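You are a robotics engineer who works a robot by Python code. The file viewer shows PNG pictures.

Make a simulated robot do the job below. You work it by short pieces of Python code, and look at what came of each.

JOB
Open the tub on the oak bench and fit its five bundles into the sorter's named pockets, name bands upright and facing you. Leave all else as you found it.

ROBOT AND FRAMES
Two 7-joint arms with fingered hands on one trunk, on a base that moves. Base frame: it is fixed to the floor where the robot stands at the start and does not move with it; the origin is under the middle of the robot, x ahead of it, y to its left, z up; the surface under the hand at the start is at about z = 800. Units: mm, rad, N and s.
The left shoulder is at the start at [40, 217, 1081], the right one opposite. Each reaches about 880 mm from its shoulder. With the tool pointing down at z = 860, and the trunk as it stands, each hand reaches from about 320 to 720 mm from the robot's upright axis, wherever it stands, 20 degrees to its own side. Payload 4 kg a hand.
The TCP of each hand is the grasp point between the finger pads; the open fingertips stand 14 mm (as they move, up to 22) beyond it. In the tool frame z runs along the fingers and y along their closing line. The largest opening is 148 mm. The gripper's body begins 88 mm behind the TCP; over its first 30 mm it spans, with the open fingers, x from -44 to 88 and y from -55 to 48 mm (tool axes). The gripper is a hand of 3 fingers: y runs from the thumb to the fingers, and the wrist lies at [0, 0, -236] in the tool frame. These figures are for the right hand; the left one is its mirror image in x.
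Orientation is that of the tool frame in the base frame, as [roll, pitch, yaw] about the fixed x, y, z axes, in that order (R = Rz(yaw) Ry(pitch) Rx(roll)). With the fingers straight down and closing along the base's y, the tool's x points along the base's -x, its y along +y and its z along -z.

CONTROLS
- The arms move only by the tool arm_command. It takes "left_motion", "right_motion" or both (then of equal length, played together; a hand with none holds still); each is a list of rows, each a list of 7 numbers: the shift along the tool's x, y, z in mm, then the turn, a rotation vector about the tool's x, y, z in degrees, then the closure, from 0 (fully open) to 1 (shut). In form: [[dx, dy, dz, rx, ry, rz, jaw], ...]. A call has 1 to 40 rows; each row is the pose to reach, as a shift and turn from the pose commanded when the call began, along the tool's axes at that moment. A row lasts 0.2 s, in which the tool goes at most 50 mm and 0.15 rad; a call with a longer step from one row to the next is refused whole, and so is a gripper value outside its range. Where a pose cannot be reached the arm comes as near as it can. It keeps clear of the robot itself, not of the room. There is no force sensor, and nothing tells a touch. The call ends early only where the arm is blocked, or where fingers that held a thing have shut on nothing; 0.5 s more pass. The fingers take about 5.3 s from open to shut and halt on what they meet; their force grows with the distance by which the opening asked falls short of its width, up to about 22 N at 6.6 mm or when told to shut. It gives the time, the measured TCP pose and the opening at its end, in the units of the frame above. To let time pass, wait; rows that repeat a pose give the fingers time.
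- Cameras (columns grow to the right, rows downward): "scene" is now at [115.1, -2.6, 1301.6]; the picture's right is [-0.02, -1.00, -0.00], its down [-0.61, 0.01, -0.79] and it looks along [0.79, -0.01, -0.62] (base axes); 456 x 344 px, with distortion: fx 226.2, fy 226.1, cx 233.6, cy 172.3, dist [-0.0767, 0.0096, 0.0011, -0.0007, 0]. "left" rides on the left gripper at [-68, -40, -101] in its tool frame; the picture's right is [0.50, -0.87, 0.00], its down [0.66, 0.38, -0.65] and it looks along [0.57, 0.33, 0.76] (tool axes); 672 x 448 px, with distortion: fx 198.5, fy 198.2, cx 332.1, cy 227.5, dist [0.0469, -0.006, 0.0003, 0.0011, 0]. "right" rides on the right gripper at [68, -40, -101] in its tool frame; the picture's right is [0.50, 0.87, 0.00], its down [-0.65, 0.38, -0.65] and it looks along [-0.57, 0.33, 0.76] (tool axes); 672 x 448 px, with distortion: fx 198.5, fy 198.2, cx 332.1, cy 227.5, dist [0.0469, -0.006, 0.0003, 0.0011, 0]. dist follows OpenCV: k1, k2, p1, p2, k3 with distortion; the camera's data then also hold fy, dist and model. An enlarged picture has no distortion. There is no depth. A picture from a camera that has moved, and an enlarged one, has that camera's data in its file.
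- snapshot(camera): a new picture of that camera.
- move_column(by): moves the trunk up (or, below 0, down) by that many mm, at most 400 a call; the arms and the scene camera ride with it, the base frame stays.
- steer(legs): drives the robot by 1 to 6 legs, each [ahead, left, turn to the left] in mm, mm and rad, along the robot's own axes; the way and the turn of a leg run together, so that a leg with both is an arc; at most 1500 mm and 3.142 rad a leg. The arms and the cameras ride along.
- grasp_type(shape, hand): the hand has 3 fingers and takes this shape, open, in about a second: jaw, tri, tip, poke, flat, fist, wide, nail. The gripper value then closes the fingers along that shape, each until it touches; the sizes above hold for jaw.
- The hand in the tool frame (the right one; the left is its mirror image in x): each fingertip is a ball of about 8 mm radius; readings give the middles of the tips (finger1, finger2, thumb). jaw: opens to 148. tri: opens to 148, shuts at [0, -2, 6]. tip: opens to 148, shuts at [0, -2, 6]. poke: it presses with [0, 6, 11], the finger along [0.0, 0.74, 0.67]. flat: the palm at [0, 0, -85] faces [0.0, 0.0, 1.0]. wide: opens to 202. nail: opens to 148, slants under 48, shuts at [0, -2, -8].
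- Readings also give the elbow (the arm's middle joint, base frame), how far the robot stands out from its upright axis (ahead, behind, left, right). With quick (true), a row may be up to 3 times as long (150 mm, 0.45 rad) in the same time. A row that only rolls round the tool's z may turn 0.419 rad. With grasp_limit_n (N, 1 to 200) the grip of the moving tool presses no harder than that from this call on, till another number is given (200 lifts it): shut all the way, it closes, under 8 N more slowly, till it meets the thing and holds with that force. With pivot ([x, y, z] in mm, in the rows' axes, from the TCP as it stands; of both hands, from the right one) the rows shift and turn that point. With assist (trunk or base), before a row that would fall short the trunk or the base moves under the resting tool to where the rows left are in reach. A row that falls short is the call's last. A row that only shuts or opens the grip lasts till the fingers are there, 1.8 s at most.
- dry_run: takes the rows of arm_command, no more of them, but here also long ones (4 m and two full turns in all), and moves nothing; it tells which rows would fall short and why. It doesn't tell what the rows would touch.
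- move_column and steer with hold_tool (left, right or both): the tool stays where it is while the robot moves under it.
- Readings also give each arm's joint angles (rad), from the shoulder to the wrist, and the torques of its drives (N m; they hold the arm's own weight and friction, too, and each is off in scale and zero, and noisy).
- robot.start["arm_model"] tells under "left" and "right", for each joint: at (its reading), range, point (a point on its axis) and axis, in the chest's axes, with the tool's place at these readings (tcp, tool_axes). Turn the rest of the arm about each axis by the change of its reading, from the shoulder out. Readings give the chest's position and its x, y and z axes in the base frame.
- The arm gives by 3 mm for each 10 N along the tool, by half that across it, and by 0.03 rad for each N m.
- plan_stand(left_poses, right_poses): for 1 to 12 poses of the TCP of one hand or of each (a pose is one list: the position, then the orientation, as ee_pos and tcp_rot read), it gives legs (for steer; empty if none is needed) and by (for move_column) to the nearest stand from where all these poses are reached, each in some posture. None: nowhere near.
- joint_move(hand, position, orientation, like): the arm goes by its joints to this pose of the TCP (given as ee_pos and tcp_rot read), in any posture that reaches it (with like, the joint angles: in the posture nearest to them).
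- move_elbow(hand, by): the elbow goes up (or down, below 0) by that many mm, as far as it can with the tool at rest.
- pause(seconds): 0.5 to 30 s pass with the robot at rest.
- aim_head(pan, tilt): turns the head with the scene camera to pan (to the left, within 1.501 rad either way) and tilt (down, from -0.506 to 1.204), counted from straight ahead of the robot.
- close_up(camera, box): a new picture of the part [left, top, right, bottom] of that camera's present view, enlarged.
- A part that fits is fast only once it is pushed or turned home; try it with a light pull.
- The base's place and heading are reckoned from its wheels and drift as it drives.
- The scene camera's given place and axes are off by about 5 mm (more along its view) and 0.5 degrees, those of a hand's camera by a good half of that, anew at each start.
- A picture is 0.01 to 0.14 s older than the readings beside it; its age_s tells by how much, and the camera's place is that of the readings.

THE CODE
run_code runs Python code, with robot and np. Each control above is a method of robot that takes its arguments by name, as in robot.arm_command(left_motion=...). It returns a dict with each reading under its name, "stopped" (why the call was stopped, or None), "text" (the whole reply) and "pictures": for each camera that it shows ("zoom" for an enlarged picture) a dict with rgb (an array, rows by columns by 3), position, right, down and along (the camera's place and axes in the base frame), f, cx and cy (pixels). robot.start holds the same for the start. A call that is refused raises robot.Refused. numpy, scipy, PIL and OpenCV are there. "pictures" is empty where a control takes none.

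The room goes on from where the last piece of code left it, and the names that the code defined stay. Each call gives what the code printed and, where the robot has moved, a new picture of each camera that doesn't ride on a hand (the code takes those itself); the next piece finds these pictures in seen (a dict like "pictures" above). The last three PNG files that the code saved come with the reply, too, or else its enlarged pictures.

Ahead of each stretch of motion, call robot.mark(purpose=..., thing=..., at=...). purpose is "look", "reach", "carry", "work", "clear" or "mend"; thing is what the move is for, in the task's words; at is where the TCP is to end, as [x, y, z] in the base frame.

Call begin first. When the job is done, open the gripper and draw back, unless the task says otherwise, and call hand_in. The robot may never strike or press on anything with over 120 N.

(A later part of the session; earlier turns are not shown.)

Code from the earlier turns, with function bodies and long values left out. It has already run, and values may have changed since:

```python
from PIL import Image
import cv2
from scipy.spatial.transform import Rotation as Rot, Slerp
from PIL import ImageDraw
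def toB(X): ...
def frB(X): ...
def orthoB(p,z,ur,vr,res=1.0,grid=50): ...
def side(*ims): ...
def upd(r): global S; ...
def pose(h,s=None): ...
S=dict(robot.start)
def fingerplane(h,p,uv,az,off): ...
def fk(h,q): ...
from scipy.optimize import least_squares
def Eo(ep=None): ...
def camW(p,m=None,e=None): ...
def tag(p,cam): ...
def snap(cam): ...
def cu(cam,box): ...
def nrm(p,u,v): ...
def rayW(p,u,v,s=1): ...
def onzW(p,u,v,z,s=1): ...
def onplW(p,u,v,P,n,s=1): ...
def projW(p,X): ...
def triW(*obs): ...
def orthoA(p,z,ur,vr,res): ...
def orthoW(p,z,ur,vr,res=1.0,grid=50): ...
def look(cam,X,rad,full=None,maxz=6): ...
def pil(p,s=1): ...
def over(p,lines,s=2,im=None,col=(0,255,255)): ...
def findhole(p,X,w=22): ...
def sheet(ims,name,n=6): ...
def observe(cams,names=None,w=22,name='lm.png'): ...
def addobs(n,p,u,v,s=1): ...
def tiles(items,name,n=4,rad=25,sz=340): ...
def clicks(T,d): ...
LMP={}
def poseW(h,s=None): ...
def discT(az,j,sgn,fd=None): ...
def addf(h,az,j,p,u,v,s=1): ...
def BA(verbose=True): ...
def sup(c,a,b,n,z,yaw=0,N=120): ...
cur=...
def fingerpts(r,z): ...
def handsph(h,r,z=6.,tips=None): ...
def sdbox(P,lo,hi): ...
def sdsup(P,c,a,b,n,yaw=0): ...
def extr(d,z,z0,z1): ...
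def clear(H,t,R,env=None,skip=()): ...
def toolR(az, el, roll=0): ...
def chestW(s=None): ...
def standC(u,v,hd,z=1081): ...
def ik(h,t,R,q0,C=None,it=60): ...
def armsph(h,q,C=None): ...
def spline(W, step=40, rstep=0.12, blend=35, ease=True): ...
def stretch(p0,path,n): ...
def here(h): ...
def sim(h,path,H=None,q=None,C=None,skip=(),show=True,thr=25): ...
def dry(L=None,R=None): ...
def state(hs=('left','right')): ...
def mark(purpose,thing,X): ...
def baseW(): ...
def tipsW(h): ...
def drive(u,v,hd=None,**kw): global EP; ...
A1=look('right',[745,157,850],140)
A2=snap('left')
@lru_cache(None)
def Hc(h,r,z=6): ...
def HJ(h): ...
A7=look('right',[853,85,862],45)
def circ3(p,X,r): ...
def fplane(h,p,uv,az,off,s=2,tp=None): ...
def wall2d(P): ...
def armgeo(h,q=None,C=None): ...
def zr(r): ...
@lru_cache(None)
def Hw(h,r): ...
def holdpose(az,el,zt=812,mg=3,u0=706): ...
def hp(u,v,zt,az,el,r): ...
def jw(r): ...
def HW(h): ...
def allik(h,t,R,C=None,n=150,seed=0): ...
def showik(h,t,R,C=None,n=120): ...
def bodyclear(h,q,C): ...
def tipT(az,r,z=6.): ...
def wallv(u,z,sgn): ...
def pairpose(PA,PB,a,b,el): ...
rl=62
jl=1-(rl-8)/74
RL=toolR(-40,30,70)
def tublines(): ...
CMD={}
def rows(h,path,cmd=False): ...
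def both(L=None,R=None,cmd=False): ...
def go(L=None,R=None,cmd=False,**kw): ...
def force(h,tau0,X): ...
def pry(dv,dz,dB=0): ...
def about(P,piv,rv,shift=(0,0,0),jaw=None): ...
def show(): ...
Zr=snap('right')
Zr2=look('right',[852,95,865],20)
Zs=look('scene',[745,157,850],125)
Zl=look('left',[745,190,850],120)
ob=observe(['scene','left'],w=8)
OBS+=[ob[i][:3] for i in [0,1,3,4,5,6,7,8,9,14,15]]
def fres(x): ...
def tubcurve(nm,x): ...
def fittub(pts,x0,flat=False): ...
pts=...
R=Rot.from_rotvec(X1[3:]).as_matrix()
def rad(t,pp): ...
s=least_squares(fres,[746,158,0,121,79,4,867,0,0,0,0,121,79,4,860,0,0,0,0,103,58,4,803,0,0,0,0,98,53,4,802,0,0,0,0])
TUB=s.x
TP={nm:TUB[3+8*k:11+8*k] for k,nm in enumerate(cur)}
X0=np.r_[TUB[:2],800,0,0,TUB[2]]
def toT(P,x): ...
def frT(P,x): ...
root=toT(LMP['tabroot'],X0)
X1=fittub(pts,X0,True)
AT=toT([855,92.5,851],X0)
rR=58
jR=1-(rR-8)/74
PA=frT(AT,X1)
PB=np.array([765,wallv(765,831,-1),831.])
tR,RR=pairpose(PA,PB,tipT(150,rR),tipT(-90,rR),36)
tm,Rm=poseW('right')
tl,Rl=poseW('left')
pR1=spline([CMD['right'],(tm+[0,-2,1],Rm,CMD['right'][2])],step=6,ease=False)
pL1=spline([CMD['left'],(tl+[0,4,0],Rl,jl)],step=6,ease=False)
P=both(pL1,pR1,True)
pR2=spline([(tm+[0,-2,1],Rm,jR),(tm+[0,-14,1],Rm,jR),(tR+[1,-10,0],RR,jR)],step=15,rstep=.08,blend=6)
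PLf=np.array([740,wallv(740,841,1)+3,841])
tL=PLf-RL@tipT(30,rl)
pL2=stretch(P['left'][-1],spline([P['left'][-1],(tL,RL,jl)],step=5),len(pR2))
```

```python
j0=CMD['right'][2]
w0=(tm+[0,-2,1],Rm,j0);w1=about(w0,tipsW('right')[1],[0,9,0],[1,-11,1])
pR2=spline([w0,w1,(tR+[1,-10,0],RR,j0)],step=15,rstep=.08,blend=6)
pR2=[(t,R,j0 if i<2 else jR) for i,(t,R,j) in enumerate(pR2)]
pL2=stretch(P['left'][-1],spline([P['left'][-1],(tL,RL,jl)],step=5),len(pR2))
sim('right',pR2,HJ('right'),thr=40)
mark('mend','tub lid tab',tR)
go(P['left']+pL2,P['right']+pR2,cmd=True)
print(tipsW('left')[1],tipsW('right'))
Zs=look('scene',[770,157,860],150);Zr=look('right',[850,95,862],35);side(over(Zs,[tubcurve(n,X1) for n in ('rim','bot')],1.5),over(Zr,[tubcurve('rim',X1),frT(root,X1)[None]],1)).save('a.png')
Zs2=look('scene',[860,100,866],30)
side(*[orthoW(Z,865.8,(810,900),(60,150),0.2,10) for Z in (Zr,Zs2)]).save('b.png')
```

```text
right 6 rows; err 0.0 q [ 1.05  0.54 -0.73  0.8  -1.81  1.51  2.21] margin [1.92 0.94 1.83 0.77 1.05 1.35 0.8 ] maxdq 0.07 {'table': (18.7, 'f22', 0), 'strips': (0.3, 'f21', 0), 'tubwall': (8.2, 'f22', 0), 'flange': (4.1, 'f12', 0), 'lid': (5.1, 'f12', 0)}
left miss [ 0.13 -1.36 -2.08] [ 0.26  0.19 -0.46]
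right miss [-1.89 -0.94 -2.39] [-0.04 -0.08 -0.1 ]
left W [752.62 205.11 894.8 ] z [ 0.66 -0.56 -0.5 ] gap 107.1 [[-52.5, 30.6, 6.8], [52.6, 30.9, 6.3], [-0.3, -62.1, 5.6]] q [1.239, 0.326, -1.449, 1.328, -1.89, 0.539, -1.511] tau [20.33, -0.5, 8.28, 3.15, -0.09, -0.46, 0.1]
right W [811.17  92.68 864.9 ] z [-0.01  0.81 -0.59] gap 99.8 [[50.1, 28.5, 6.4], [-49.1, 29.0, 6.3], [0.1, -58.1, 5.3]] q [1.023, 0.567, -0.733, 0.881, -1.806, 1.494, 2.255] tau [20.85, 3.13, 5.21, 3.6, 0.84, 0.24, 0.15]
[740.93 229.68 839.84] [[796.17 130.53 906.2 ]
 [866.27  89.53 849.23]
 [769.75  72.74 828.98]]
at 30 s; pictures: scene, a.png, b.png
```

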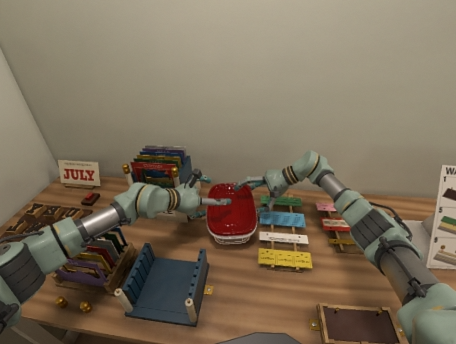

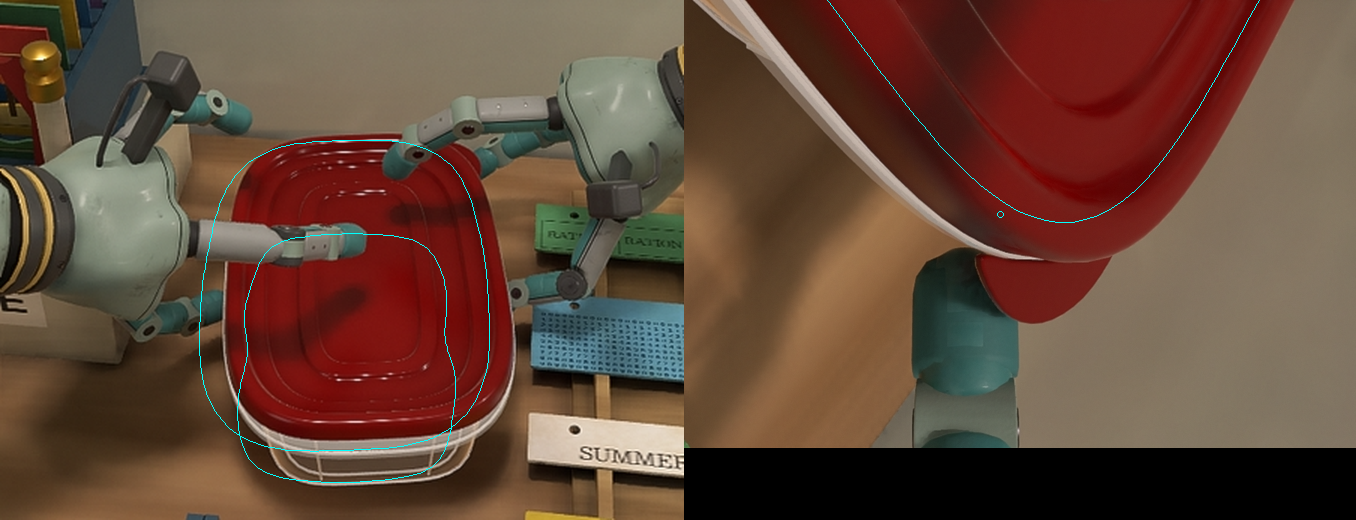

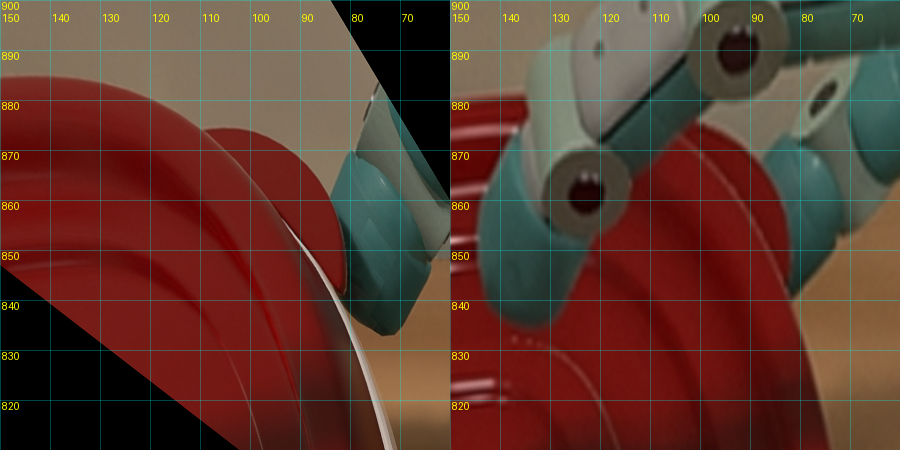

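```python
def rad(t,pp):
    a,b,n=pp[:3];return (np.abs(np.cos(t)/a)**n+np.abs(np.sin(t)/b)**n)**(-1/n)
s=least_squares(fres,[746,158,0,121,79,4,867,0,0,0,0,121,79,4,860,0,0,0,0,103,58,4,803,0,0,0,0,98,53,4,802,0,0,0,0]);TUB=s.x;print(TUB[:2],np.degrees(TUB[2]),TUB[3:].reshape(4,8)[:,:4],np.std(s.fun))
TP={nm:TUB[3+8*k:11+8*k] for k,nm in enumerate(cur)};X0=np.r_[TUB[:2],800,0,0,TUB[2]];root=toT(LMP['tabroot'],X0)
im=Image.new('RGB',(800,1100),'white');d=ImageDraw.Draw(im)
for nm,col in zip(cur,['red','blue','green','black']):
    d.line([(400-4*q[1],550-4*q[0]) for q in toT(tubcurve(nm,X0),X0)],fill=col)
    for p,u,v,s_ in cur[nm]:
        q=toT(onzW(p,u,v,TP[nm][3],s_),X0);x,y=400-4*q[1],550-4*q[0];(d.ellipse if p['cam']=='scene' else d.rectangle)([x-3,y-3,x+3,y+3],outline=col,fill=col if p['cam']=='left' else None)
im.save('b.png')
Zs=look('scene',[752,141,850],125);pil(Zs,3).save('a.png');Zr=snap('right');pil(Zr,2).save('c.png')
```

```text
[746.15 158.62] 1.819772440522759 [[120.76  80.99   3.1  863.22]
 [125.03  80.96   3.16 861.28]
 [ 98.45  62.8    3.95 802.25]
 [ 90.73  52.73   4.46 799.82]] 1.5235872690338716
at 30 s; pictures: b.png, a.png, c.png
```

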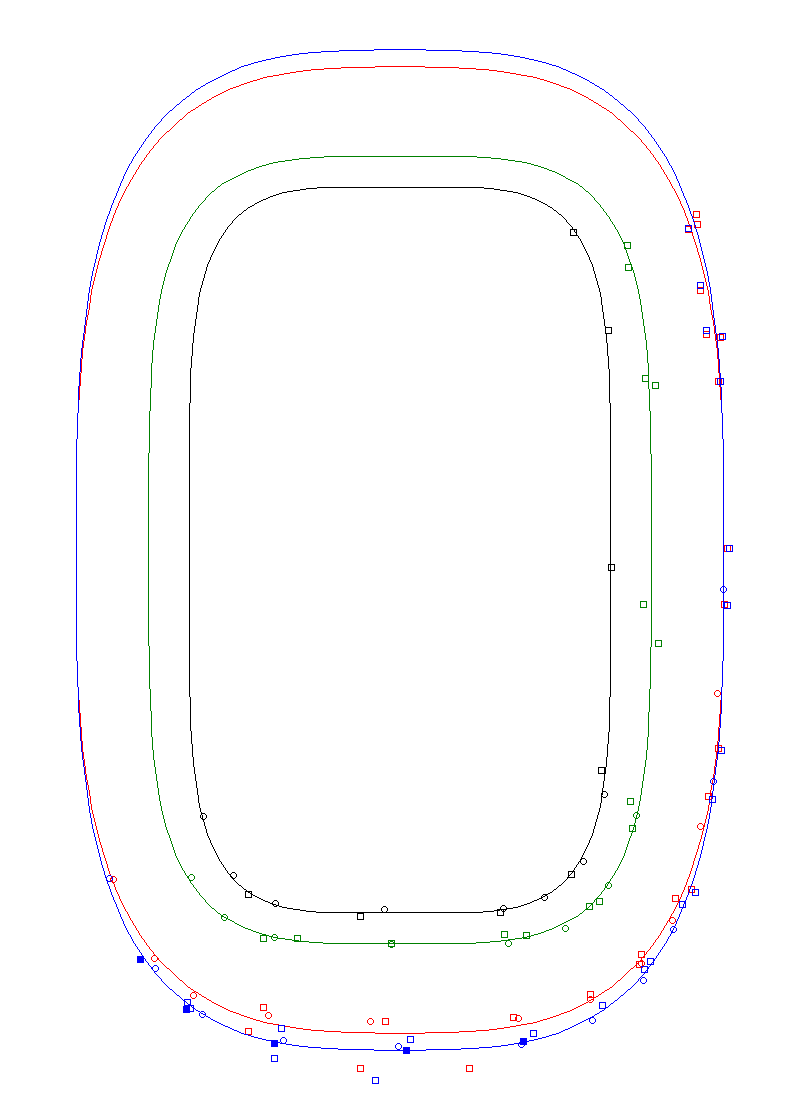

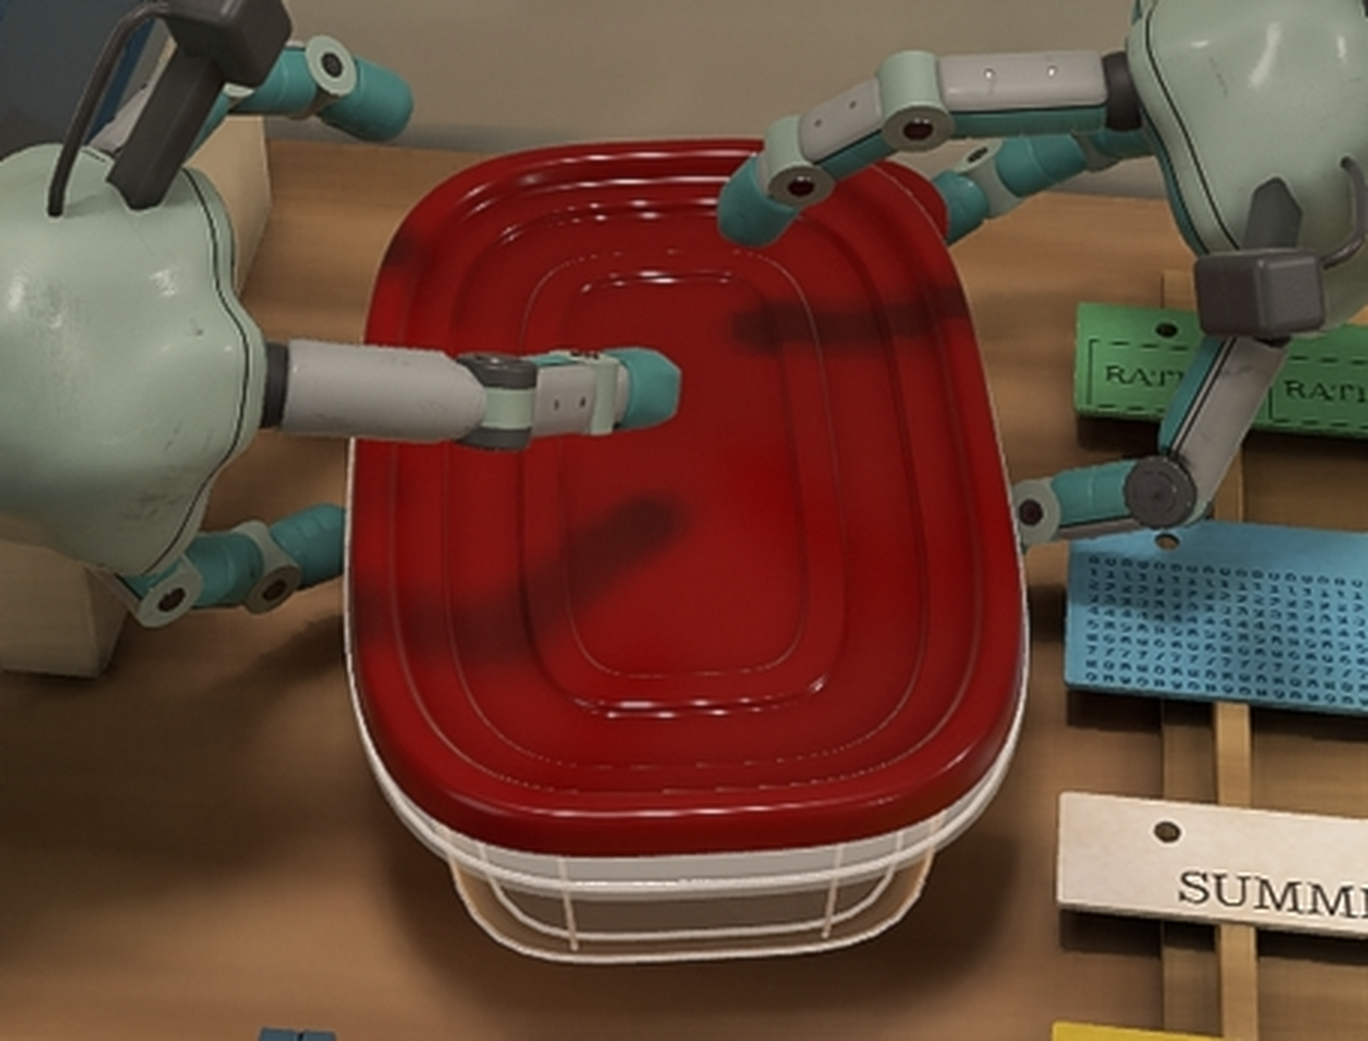

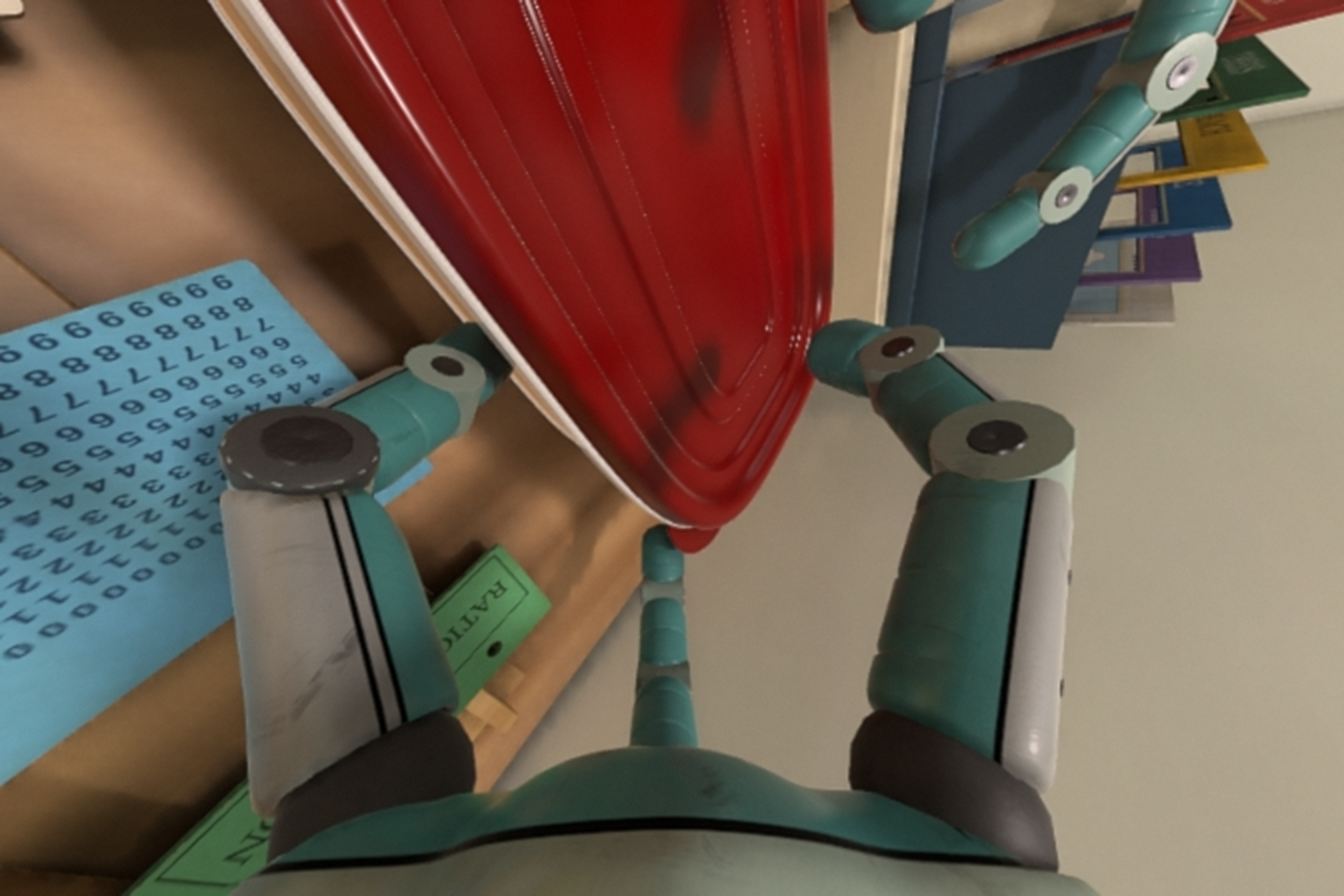

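```python
s=least_squares(fres,TUB,loss='cauchy',f_scale=.7);TUB=s.x;print(TUB[:2],np.degrees(TUB[2]),TUB[3:].reshape(4,8)[:,:4])
TP={nm:TUB[3+8*k:11+8*k] for k,nm in enumerate(cur)};X0=np.r_[TUB[:2],800,0,0,TUB[2]];root=toT(LMP['tabroot'],X0)
pts=[('bot',Zs,x,y,3) for x,y in [(470,915),(535,955),(600,961),(800,956),(870,937),(915,897)]]+[('rim',Zs,x,y,3) for x,y in [(347,600),(355,710),(410,812),(520,872),(700,883),(850,864),(950,822),(1010,740),(1026,640)]]
pts+=[('rim',Zr,x,y,2) for x,y in [(240,2),(350,163),(470,308),(560,415)]]
X1=fittub(pts,X1,True);print(frT(root,X1),toT([tipsW('left')[1],*tipsW('right')[1:]],X1))
X1[:2]+=(np.array([840,82])-frT(root,X1)[:2])*.5
TC=X1[:2].copy();TY=X1[5];print(frT(toT([855,92.5,851],X0),X1),wallv(770,831,-1),wallv(745,840,1))
```

```text
[744.63 157.91] 1.522103053551387 [[116.06  79.55   3.44 862.84]
 [123.38  80.58   3.17 861.57]
 [ 96.58  60.93   4.26 801.93]
 [ 89.5   52.6    4.58 800.35]]
[752.06 143.6  799.99] [0.   0.02 9.21] 0.94
[842.81  81.26 865.58] [[  2.77  86.76  39.84]
 [104.07 -71.65  49.28]
 [  6.11 -72.78  29.  ]]
[868.8   93.91 850.94] 73.9 217.4
at 30 s; pictures: none, as the robot has not moved
```

```python
tauL=np.array(S['left_joint torques']);tauR=np.array(S['right_joint torques'])
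tp=tipsW('right');hR=here('right');hL=here('left')
c1=about(hR,tp[2],[0,0,2.2],[0,0.5,1]);c2=about(c1,tp[2],[2,0,0],[-3.5,22,4])
l1=about(hL,hL[0],[0,0,0],np.array([747,217.5,841])-tipsW('left')[1]);l2=about(l1,hL[0],[0,0,0],[0,-23,2])
pL=spline([hL,l1],step=6,ease=False);pR=stretch(hR,[c1],len(pL))
pL+=stretch(l1,[l2],6);pR+=stretch(c1,[c2],6)
mark('work','tub (hold)',l1[0])
go(pL,pR)
def tublines(): return [tubcurve(n,X1) for n in ('rim','bot')]
def show():
    print(tipsW('left')[1],tipsW('right'),force('left',tauL,tipsW('left')[1]))
    h='right';p,ax=armgeo(h);tp=tipsW(h);dt=np.array(S[h+'_joint torques'])-tauR
    JB=np.cross(ax,tp[2]+[0,8,0]-p)/1000;JA=np.cross(ax,tp[1]+[0,0,8]-p)/1000
    w=1/np.array([1,1,.8,.5,.12,.12,.06]);M=np.c_[JB,JA[:,2]]*w[:,None];print('FB,FA',np.linalg.lstsq(M,dt*w,rcond=None)[0])
    Zs=look('scene',[770,150,860],150);Zr=look('right',[850,92,862],35);side(over(Zs,tublines(),1.5),over(Zr,tublines()[:1],1)).save('a.png')
show()
```

```text
left miss [ 0.79 13.62  2.24] [2.67 0.29 0.75]
right miss [  2.59 -11.89  -0.35] [-1.86 -0.15  0.87]
left W [759.48 183.55 900.2 ] z [ 0.66 -0.53 -0.53] gap 112.9 [[-52.5, 30.6, 6.8], [56.5, 44.4, 2.7], [-0.3, -62.1, 5.6]] q [1.271, 0.271, -1.477, 1.323, -2.039, 0.581, -1.37] tau [17.83, -15.5, 8.3, 9.41, 2.04, -1.68, 0.86]
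right W [809.46 103.57 870.3 ] z [-0.05  0.81 -0.59] gap 101.3 [[50.1, 28.5, 6.4], [-52.2, 27.6, 5.6], [-0.5, -62.1, 4.3]] q [1.061, 0.532, -0.759, 0.815, -1.799, 1.538, 2.176] tau [25.21, -10.75, 4.95, 8.02, 4.27, 1.25, 0.52]
[748.81 224.13 841.81] [[792.35 140.45 911.65]
 [866.01 101.05 852.58]
 [767.    78.67 832.19]] [  4.97 -19.62  -4.24]
FB,FA [-4.89 17.97 -1.33  3.06]
at 33 s; pictures: scene, a.png
```

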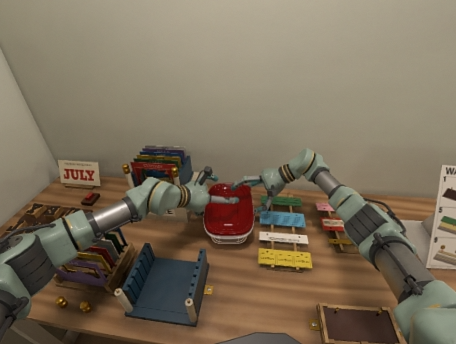

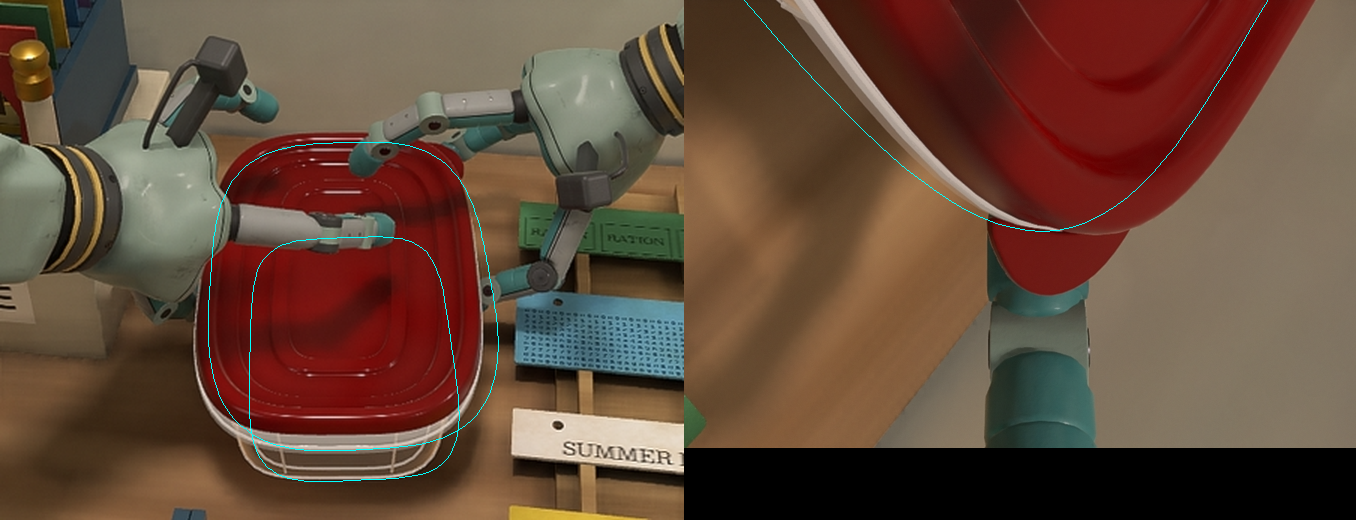

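```python
c=CMD['right'];Bc=c[0]+c[1]@tipT(-90,60)
c1=about(c,Bc,[0,0,-4.5]);c2=about(c1,Bc,[0,-8,0],[1.5,0,-4])
mark('work','tub lid tab',c2[0])
go(R=stretch(c,[c1],2)+stretch(c1,[c2],5),cmd=True);show()
```

```text
right miss [  1.17 -14.79  -0.71] [-2.97  1.22  1.52]
right W [805.28  97.31 871.6 ] z [ 0.07  0.8  -0.59] gap 99.8 [[50.1, 28.5, 6.4], [-52.5, 30.4, 5.7], [0.1, -58.2, 6.5]] q [0.937, 0.599, -0.663, 1.077, -1.881, 1.395, 2.34] tau [24.18, -13.34, 5.34, 9.29, 4.08, -0.84, 0.3]
[753.45 218.76 847.82] [[785.75 135.8  910.33]
 [865.29  92.22 862.33]
 [768.34  78.12 830.42]] [  1.55 -26.52  -2.81]
FB,FA [ 1.68 26.   -6.26  4.3 ]
at 35 s; pictures: scene, a.png
```

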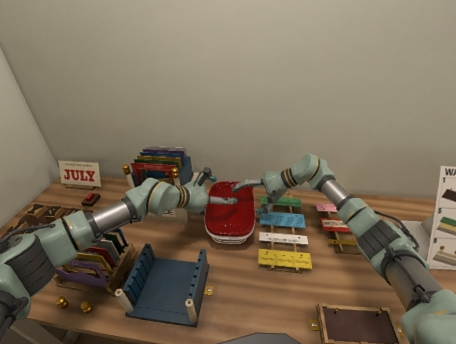

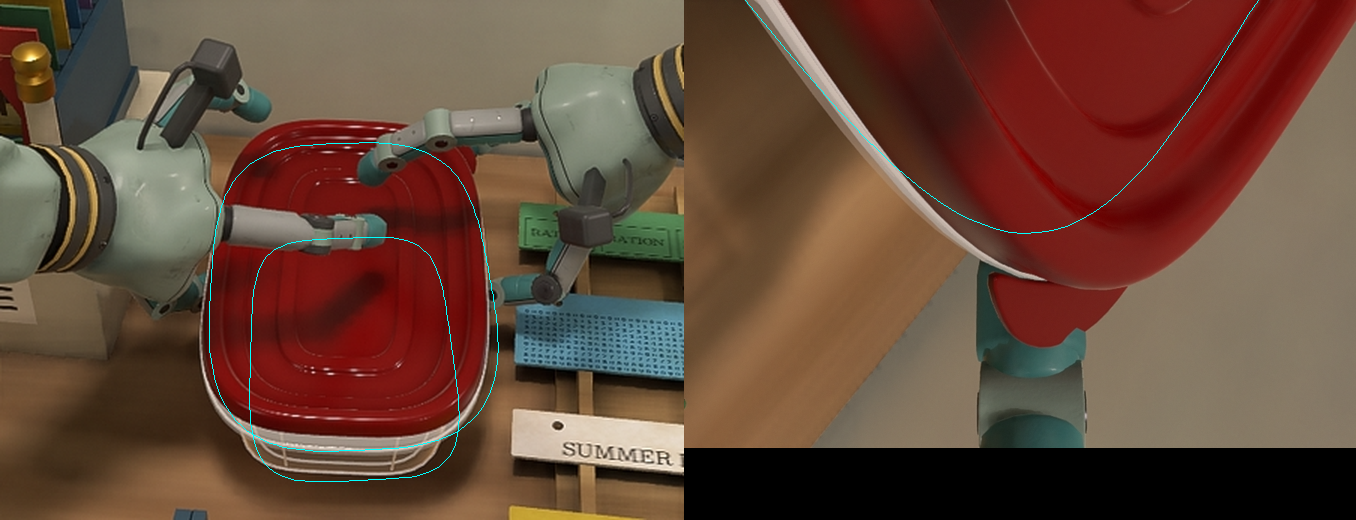

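```python
print(S['left_fingertips'],S['left_joint torques'])
Zs=look('scene',[755,145,855],125);pil(Zs,3).save('a.png')
Zr=look('right',[862,92,872],20);Zl=look('left',[862,92,872],25);side(over(Zr,[circ3(Zr,tipsW('right')[1],8)],1),over(Zl,[circ3(Zl,tipsW('right')[1],8)],1)).save('b.png')
Zr2=snap('right');Zl2=snap('left');side(pil(Zr2),pil(Zl2)).save('c.png')
```

```text
[[-52.5, 30.6, 6.8], [48.9, 34.6, 6.2], [-0.3, -62.1, 5.6]] [16.79, -20.22, 8.31, 13.18, 3.29, -1.81, 1.2]
at 35 s; pictures: a.png, b.png, c.png
```

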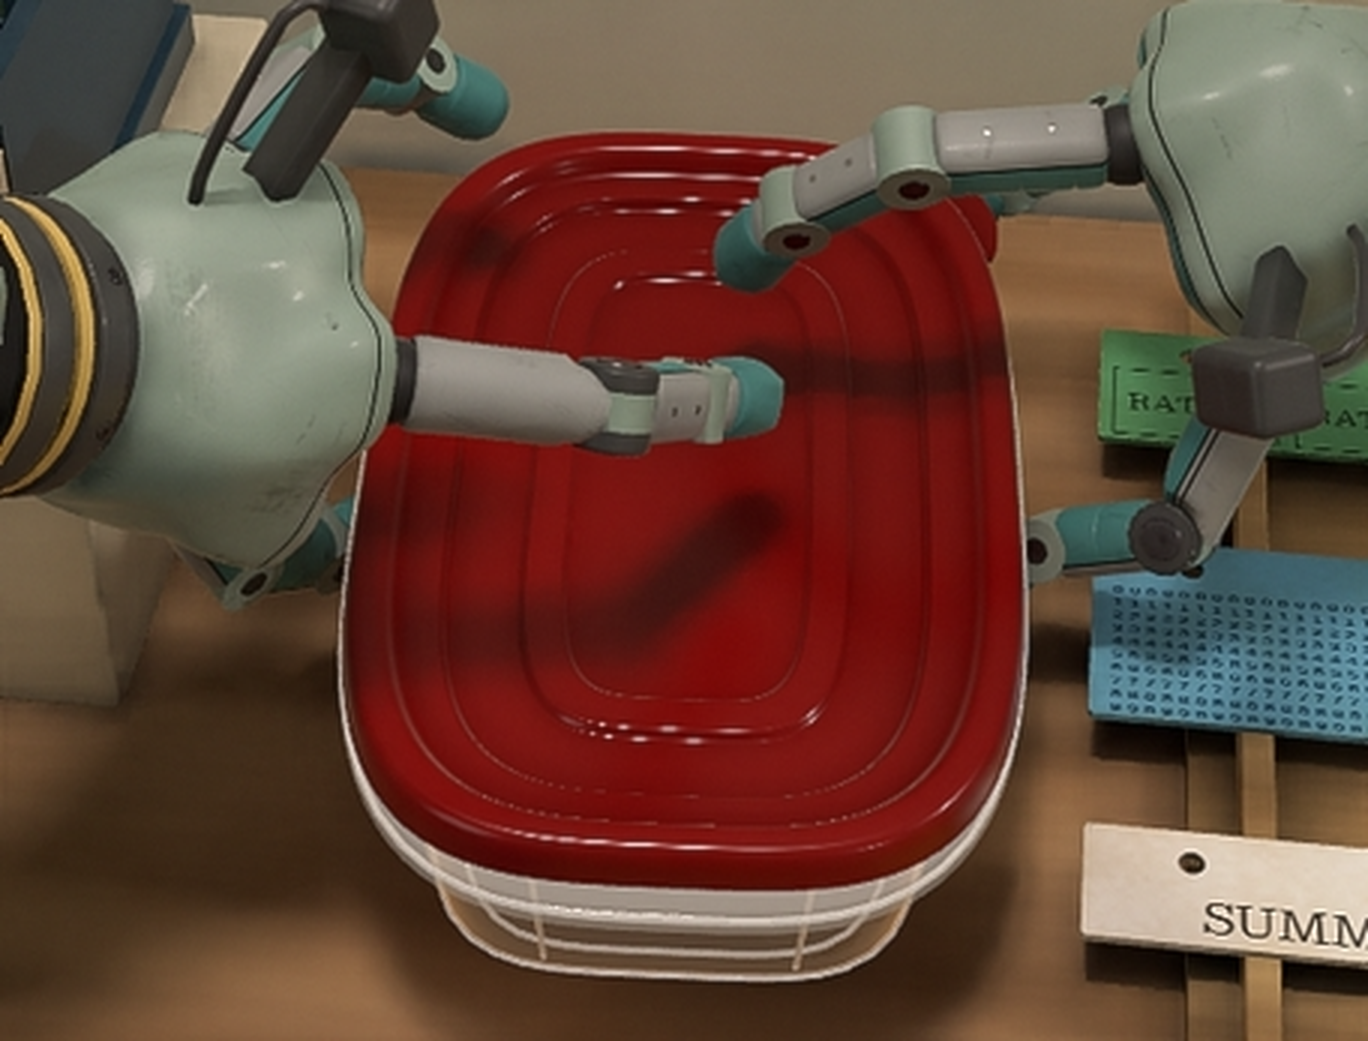

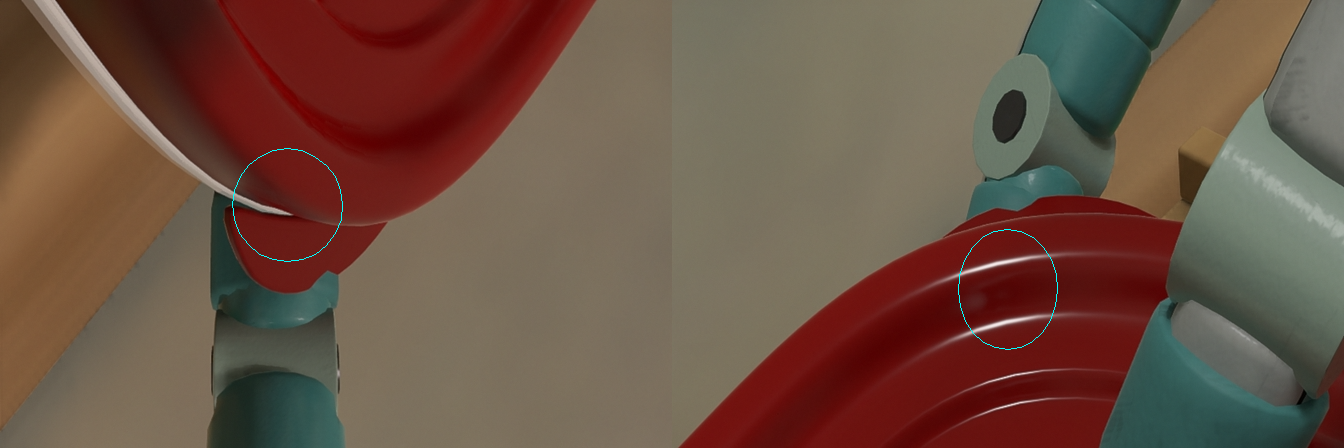

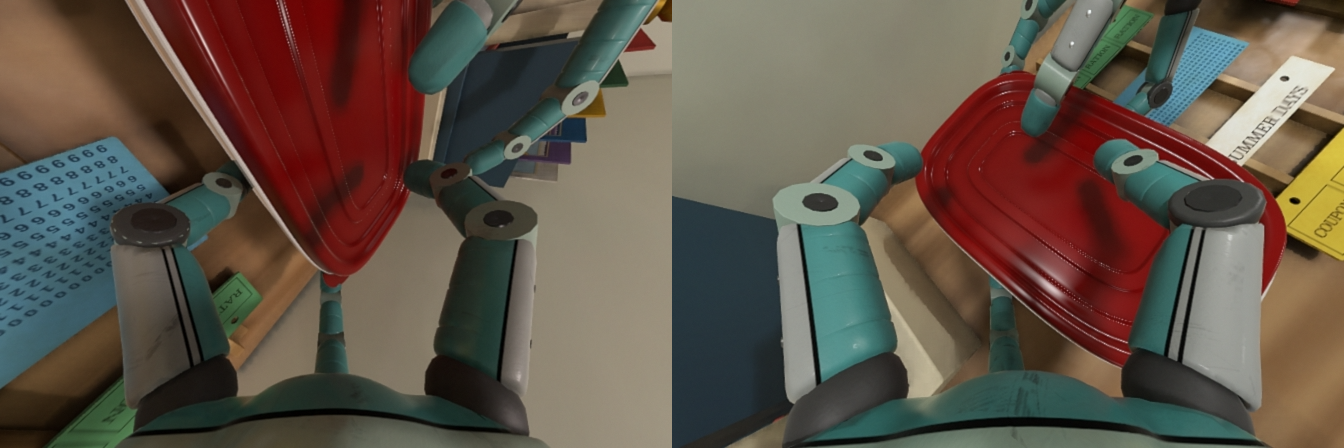

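```python
pts=[('bot',Zs,x,y,3) for x,y in [(452,922),(510,962),(600,972),(780,979),(840,965),(890,928)]]+[('rim',Zs,x,y,3) for x,y in [(340,640),(350,750),(410,848),(520,902),(700,920),(850,908),(950,860),(1010,760),(1026,640)]]
pts+=[('rim',Zr,x,y,1) for x,y in [(45,2),(110,90),(190,170),(280,212)]]+[('root',Zs,992,260,3),('root',Zr,227,208,1)]+[('rim',Zr2,x,y,1) for x,y in [(130,2),(180,78),(240,168)]]
X2=fittub(pts,X1);print(toT([tipsW('left')[1],*tipsW('right')[1:]],X2))
b=tubcurve('bot2',X2);print(b[b[:,2].argmin()],b[:,2].max())
side(over(Zs,[tubcurve(n,X2) for n in TP],1.5),over(Zl2,[tubcurve(n,X2) for n in TP],1)).save('a.png')
```

```text
[756.89 149.27 803.39] [ 2.79 -3.    5.  ] 0.71
[[  4.96  71.51  40.95]
 [106.16 -63.6   56.26]
 [  6.76 -70.55  30.01]]
[678.05 101.95 797.36] 810.118236786626
at 35 s; pictures: a.png
```

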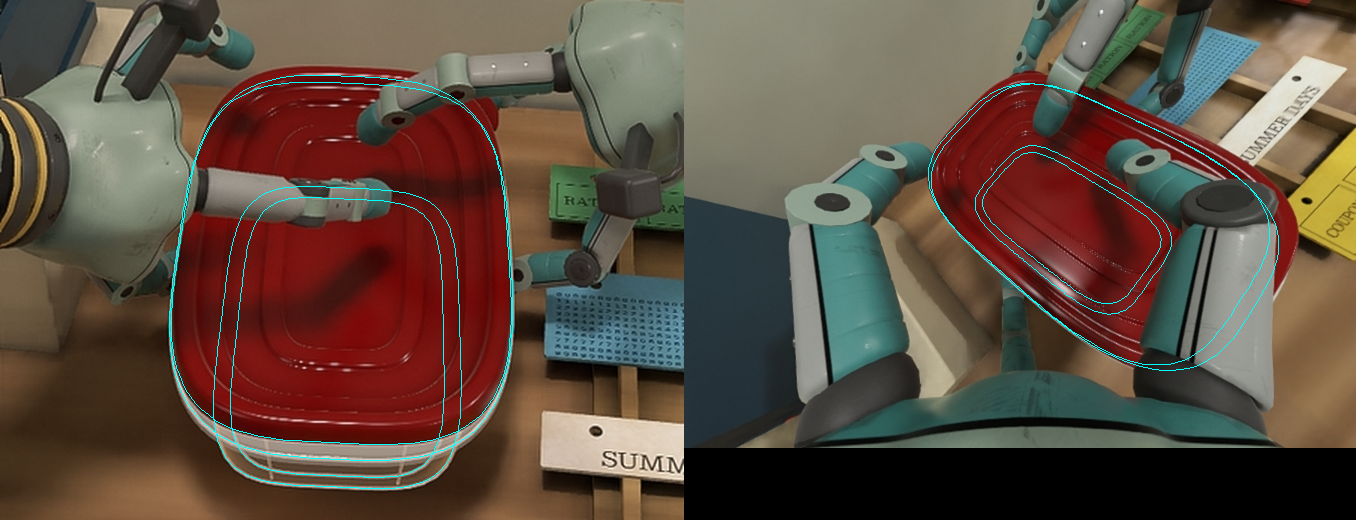

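```python
c=CMD['right'];Ac=c[0]+c[1]@tipT(150,60)
c1=about(c,Ac,[0,-3,0],[0,0,-1]);l=CMD['left'];l1=about(l,l[0],[0,0,0],[0,0,-10])
mark('work','tub lid tab',c1[0])
go(stretch(l,[l1],4),stretch(c,[c1],4),cmd=True);show()
```

```text
left miss [ 2.62 18.46  5.24] [ 3.79 -0.22  1.12]
right miss [  2.52 -16.02  -0.89] [-3.03  1.41  1.16]
left W [761.3  188.39 893.2 ] z [ 0.67 -0.51 -0.54] gap 107.0 [[-52.5, 30.6, 6.8], [48.9, 34.6, 6.2], [-0.3, -62.1, 5.6]] q [1.26, 0.269, -1.484, 1.302, -2.042, 0.567, -1.389] tau [12.55, -20.14, 6.04, 12.88, 3.45, -1.2, 1.23]
right W [806.28  96.08 867.3 ] z [ 0.1   0.8  -0.59] gap 97.2 [[50.1, 28.5, 6.4], [-52.0, 28.8, 5.6], [-0.1, -56.1, 6.6]] q [0.904, 0.604, -0.649, 1.121, -1.894, 1.337, 2.347] tau [25.27, -13.44, 5.84, 10.75, 4.69, -0.36, 0.14]
[753.1  219.19 842.1 ] [[785.   134.64 905.03]
 [865.27  90.25 860.19]
 [772.78  77.89 825.61]] [  3.59 -28.07  -9.24]
FB,FA [-1.93 24.97 -7.63  9.48]
at 37 s; pictures: scene, a.png
```

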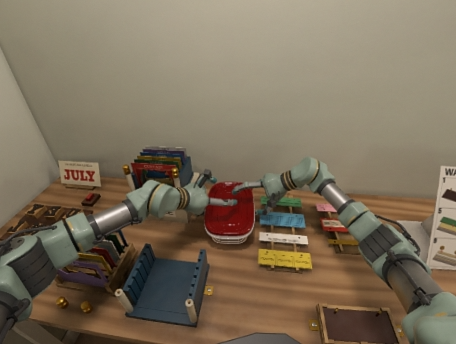

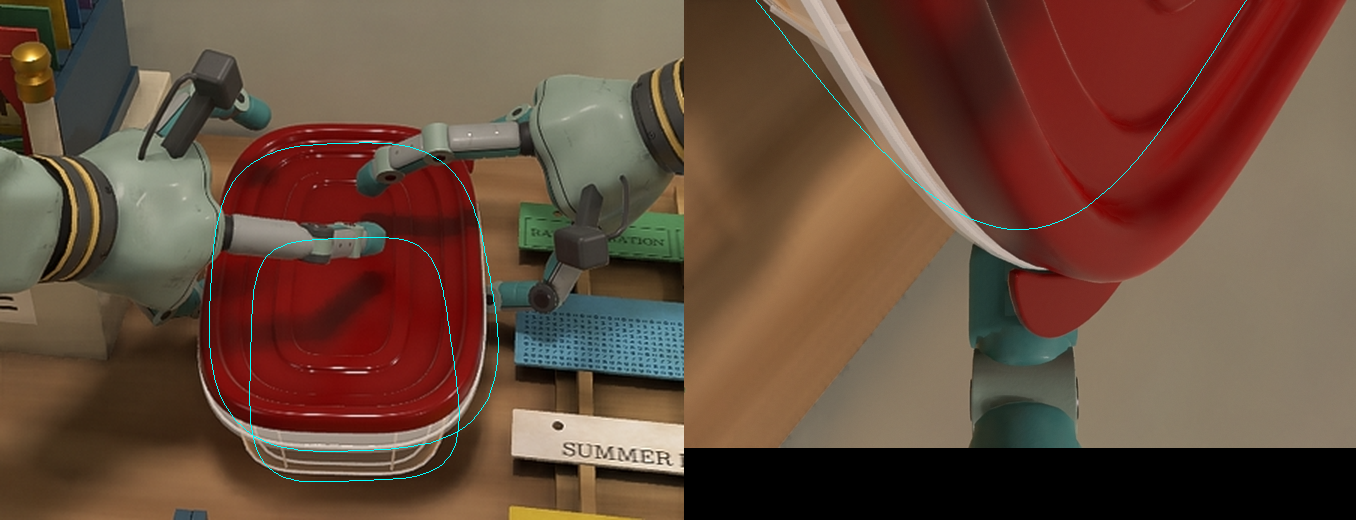

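```python
a=tipsW('right')[1]
Zr=look('right',a+[-5,0,6],18);Zl=look('left',a+[0,0,8],22);Zs2=look('scene',a+[-10,0,8],22)
side(over(Zr,[circ3(Zr,a,8)],1),over(Zl,[circ3(Zl,a,8)],1)).save('b.png')
over(Zs2,[circ3(Zs2,a,8)],3).save('a.png')
```

```text
at 37 s; pictures: b.png, a.png
```

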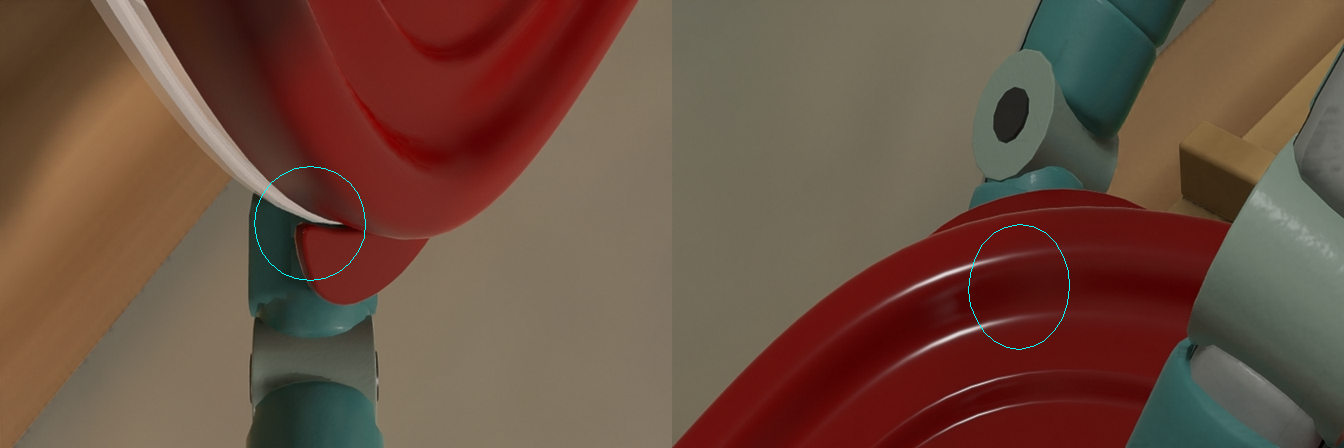

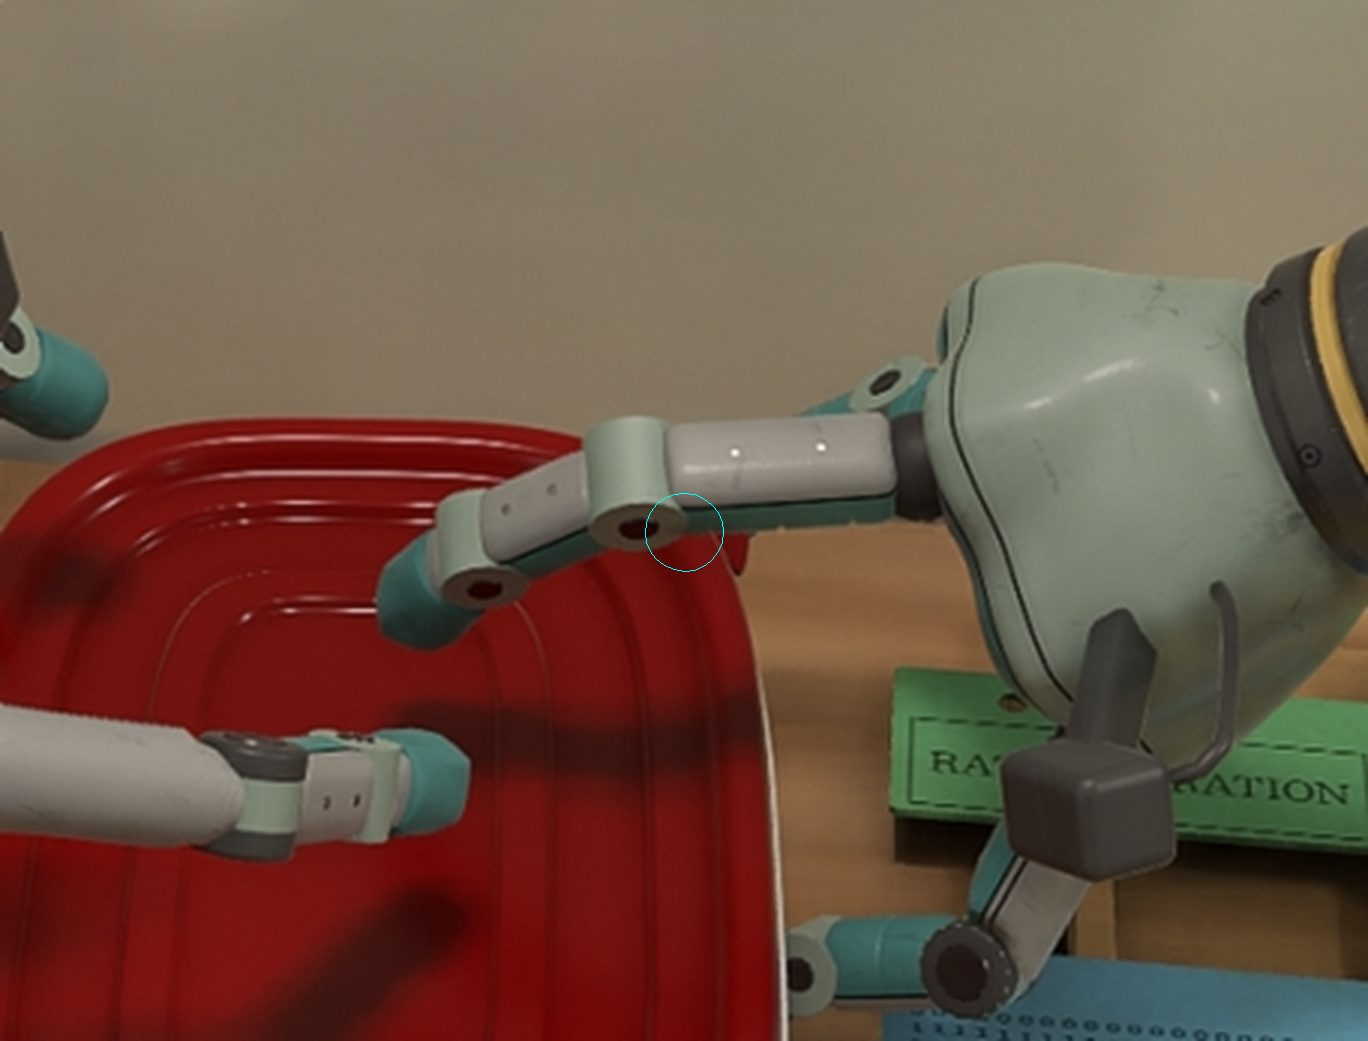

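```python
print(triW((Zr,298,225,1),(Zs2,739,573,3)))
def ridge(p,curve,w=10,n=90):
    g=np.asarray(p['rgb']).astype(np.float32).min(2);uv=projW(p,curve);out=[];H,W=g.shape
    for i in range(1,len(uv)-1,max(1,len(uv)//n)):
        if not(w<uv[i,0]<W-w and w<uv[i,1]<H-w): continue
        t=uv[i+1]-uv[i-1];t/=np.linalg.norm(t)+1e-9;nn=np.array([-t[1],t[0]]);ss=np.arange(-w,w+.01,.25)
        pr=np.mean([cv2.remap(g,*[(uv[i,k]+ss*nn[k]+a*t[k]).astype(np.float32)[None] for k in (0,1)],cv2.INTER_CUBIC)[0] for a in (-2,-1,0,1,2)],0)
        k=pr.argmax()
        if 2<k<len(ss)-3 and pr[k]>115 and pr[k]-max(pr[:k].min(),pr[k:].min())>30: out.append(uv[i]+ss[k]*nn)
    return out
def autotub(x,views,extra=[],flat=False):
    for it,ws in enumerate((1,.6,.4)):
        pts=list(extra)
        for p,nms,w in views:
            for nm in nms: pts+=[(nm,p,*q,1) for q in ridge(p,tubcurve(nm,x),max(2.5,w*ws))]
        x=fittub(pts,x,flat)
    return x,pts
import inspect
def fittub(pts,x0,flat=False):
    rays=[(nm,*rayW(p,u,v,s)) for nm,p,u,v,s in pts]
    def f(x):
        R=Rot.from_rotvec(x[3:]).as_matrix();out=[]
        for nm,o,d in rays:
            o=R.T@(o-x[:3]);d=R.T@d
            if nm=='root': e=root-o;out+=list(e-d*(d@e))*3;continue
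            q=o+d*(TP[nm][3]-800-o[2])/d[2];out.append((np.hypot(*q[:2])-rad(np.arctan2(q[1],q[0]),TP[nm]))*abs(d[2])*1.5)
        return out+([(x[2]-800)*100,x[3]*1e4,x[4]*1e4] if flat else [])
    s=least_squares(f,x0,loss='soft_l1',f_scale=.5);print(s.x[:3],np.degrees(s.x[3:]),np.median(np.abs(s.fun)).round(2),len(pts));return s.x
Zs=look('scene',[755,145,855],125);Zr2=snap('right');Zl2=snap('left')
x=X2.copy();x[3]=0.01;x[2]-=2
X3,pts=autotub(x,[(Zs,['rim','bot'],4),(Zr2,['rim'],12)],[('root',Zr,298,225,1),('root',Zs2,739,573,3)])
print(toT([tipsW('left')[1],*tipsW('right')[1:]],X3));b=tubcurve('bot2',X3);print(b[b[:,2].argmin()],b[:,2].max())
side(over(Zs,[tubcurve(n,X3) for n in ('rim','bot')],1.5),over(Zr2,[tubcurve(n,X3) for n in ('rim','bot')],1)).save('a.png')
print('flange pts',toT([[849,97.5,865],[840,90.5,865],[857,90,865],[863.5,109,865]],X0))
```

```text
(array([839.17,  78.78, 871.56]), [0.5, 0.5])
[754.74 147.73 804.15] [-0.34 -2.06  4.49] 0.25 75
[754.05 147.83 804.7 ] [-0.17 -1.78  4.48] 0.31 87
[754.04 147.83 804.6 ] [-0.18 -1.74  4.51] 0.25 87
[[  5.82  71.05  37.65]
 [107.99 -66.39  52.06]
 [ 13.81 -71.29  20.29]]
[663.56 166.22 802.16] 807.752703346326
flange pts [[102.72 -63.16  65.  ]
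 [ 93.54 -69.92  65.  ]
 [110.52 -70.87  65.  ]
 [117.52 -52.05  65.  ]]
at 37 s; pictures: a.png
```

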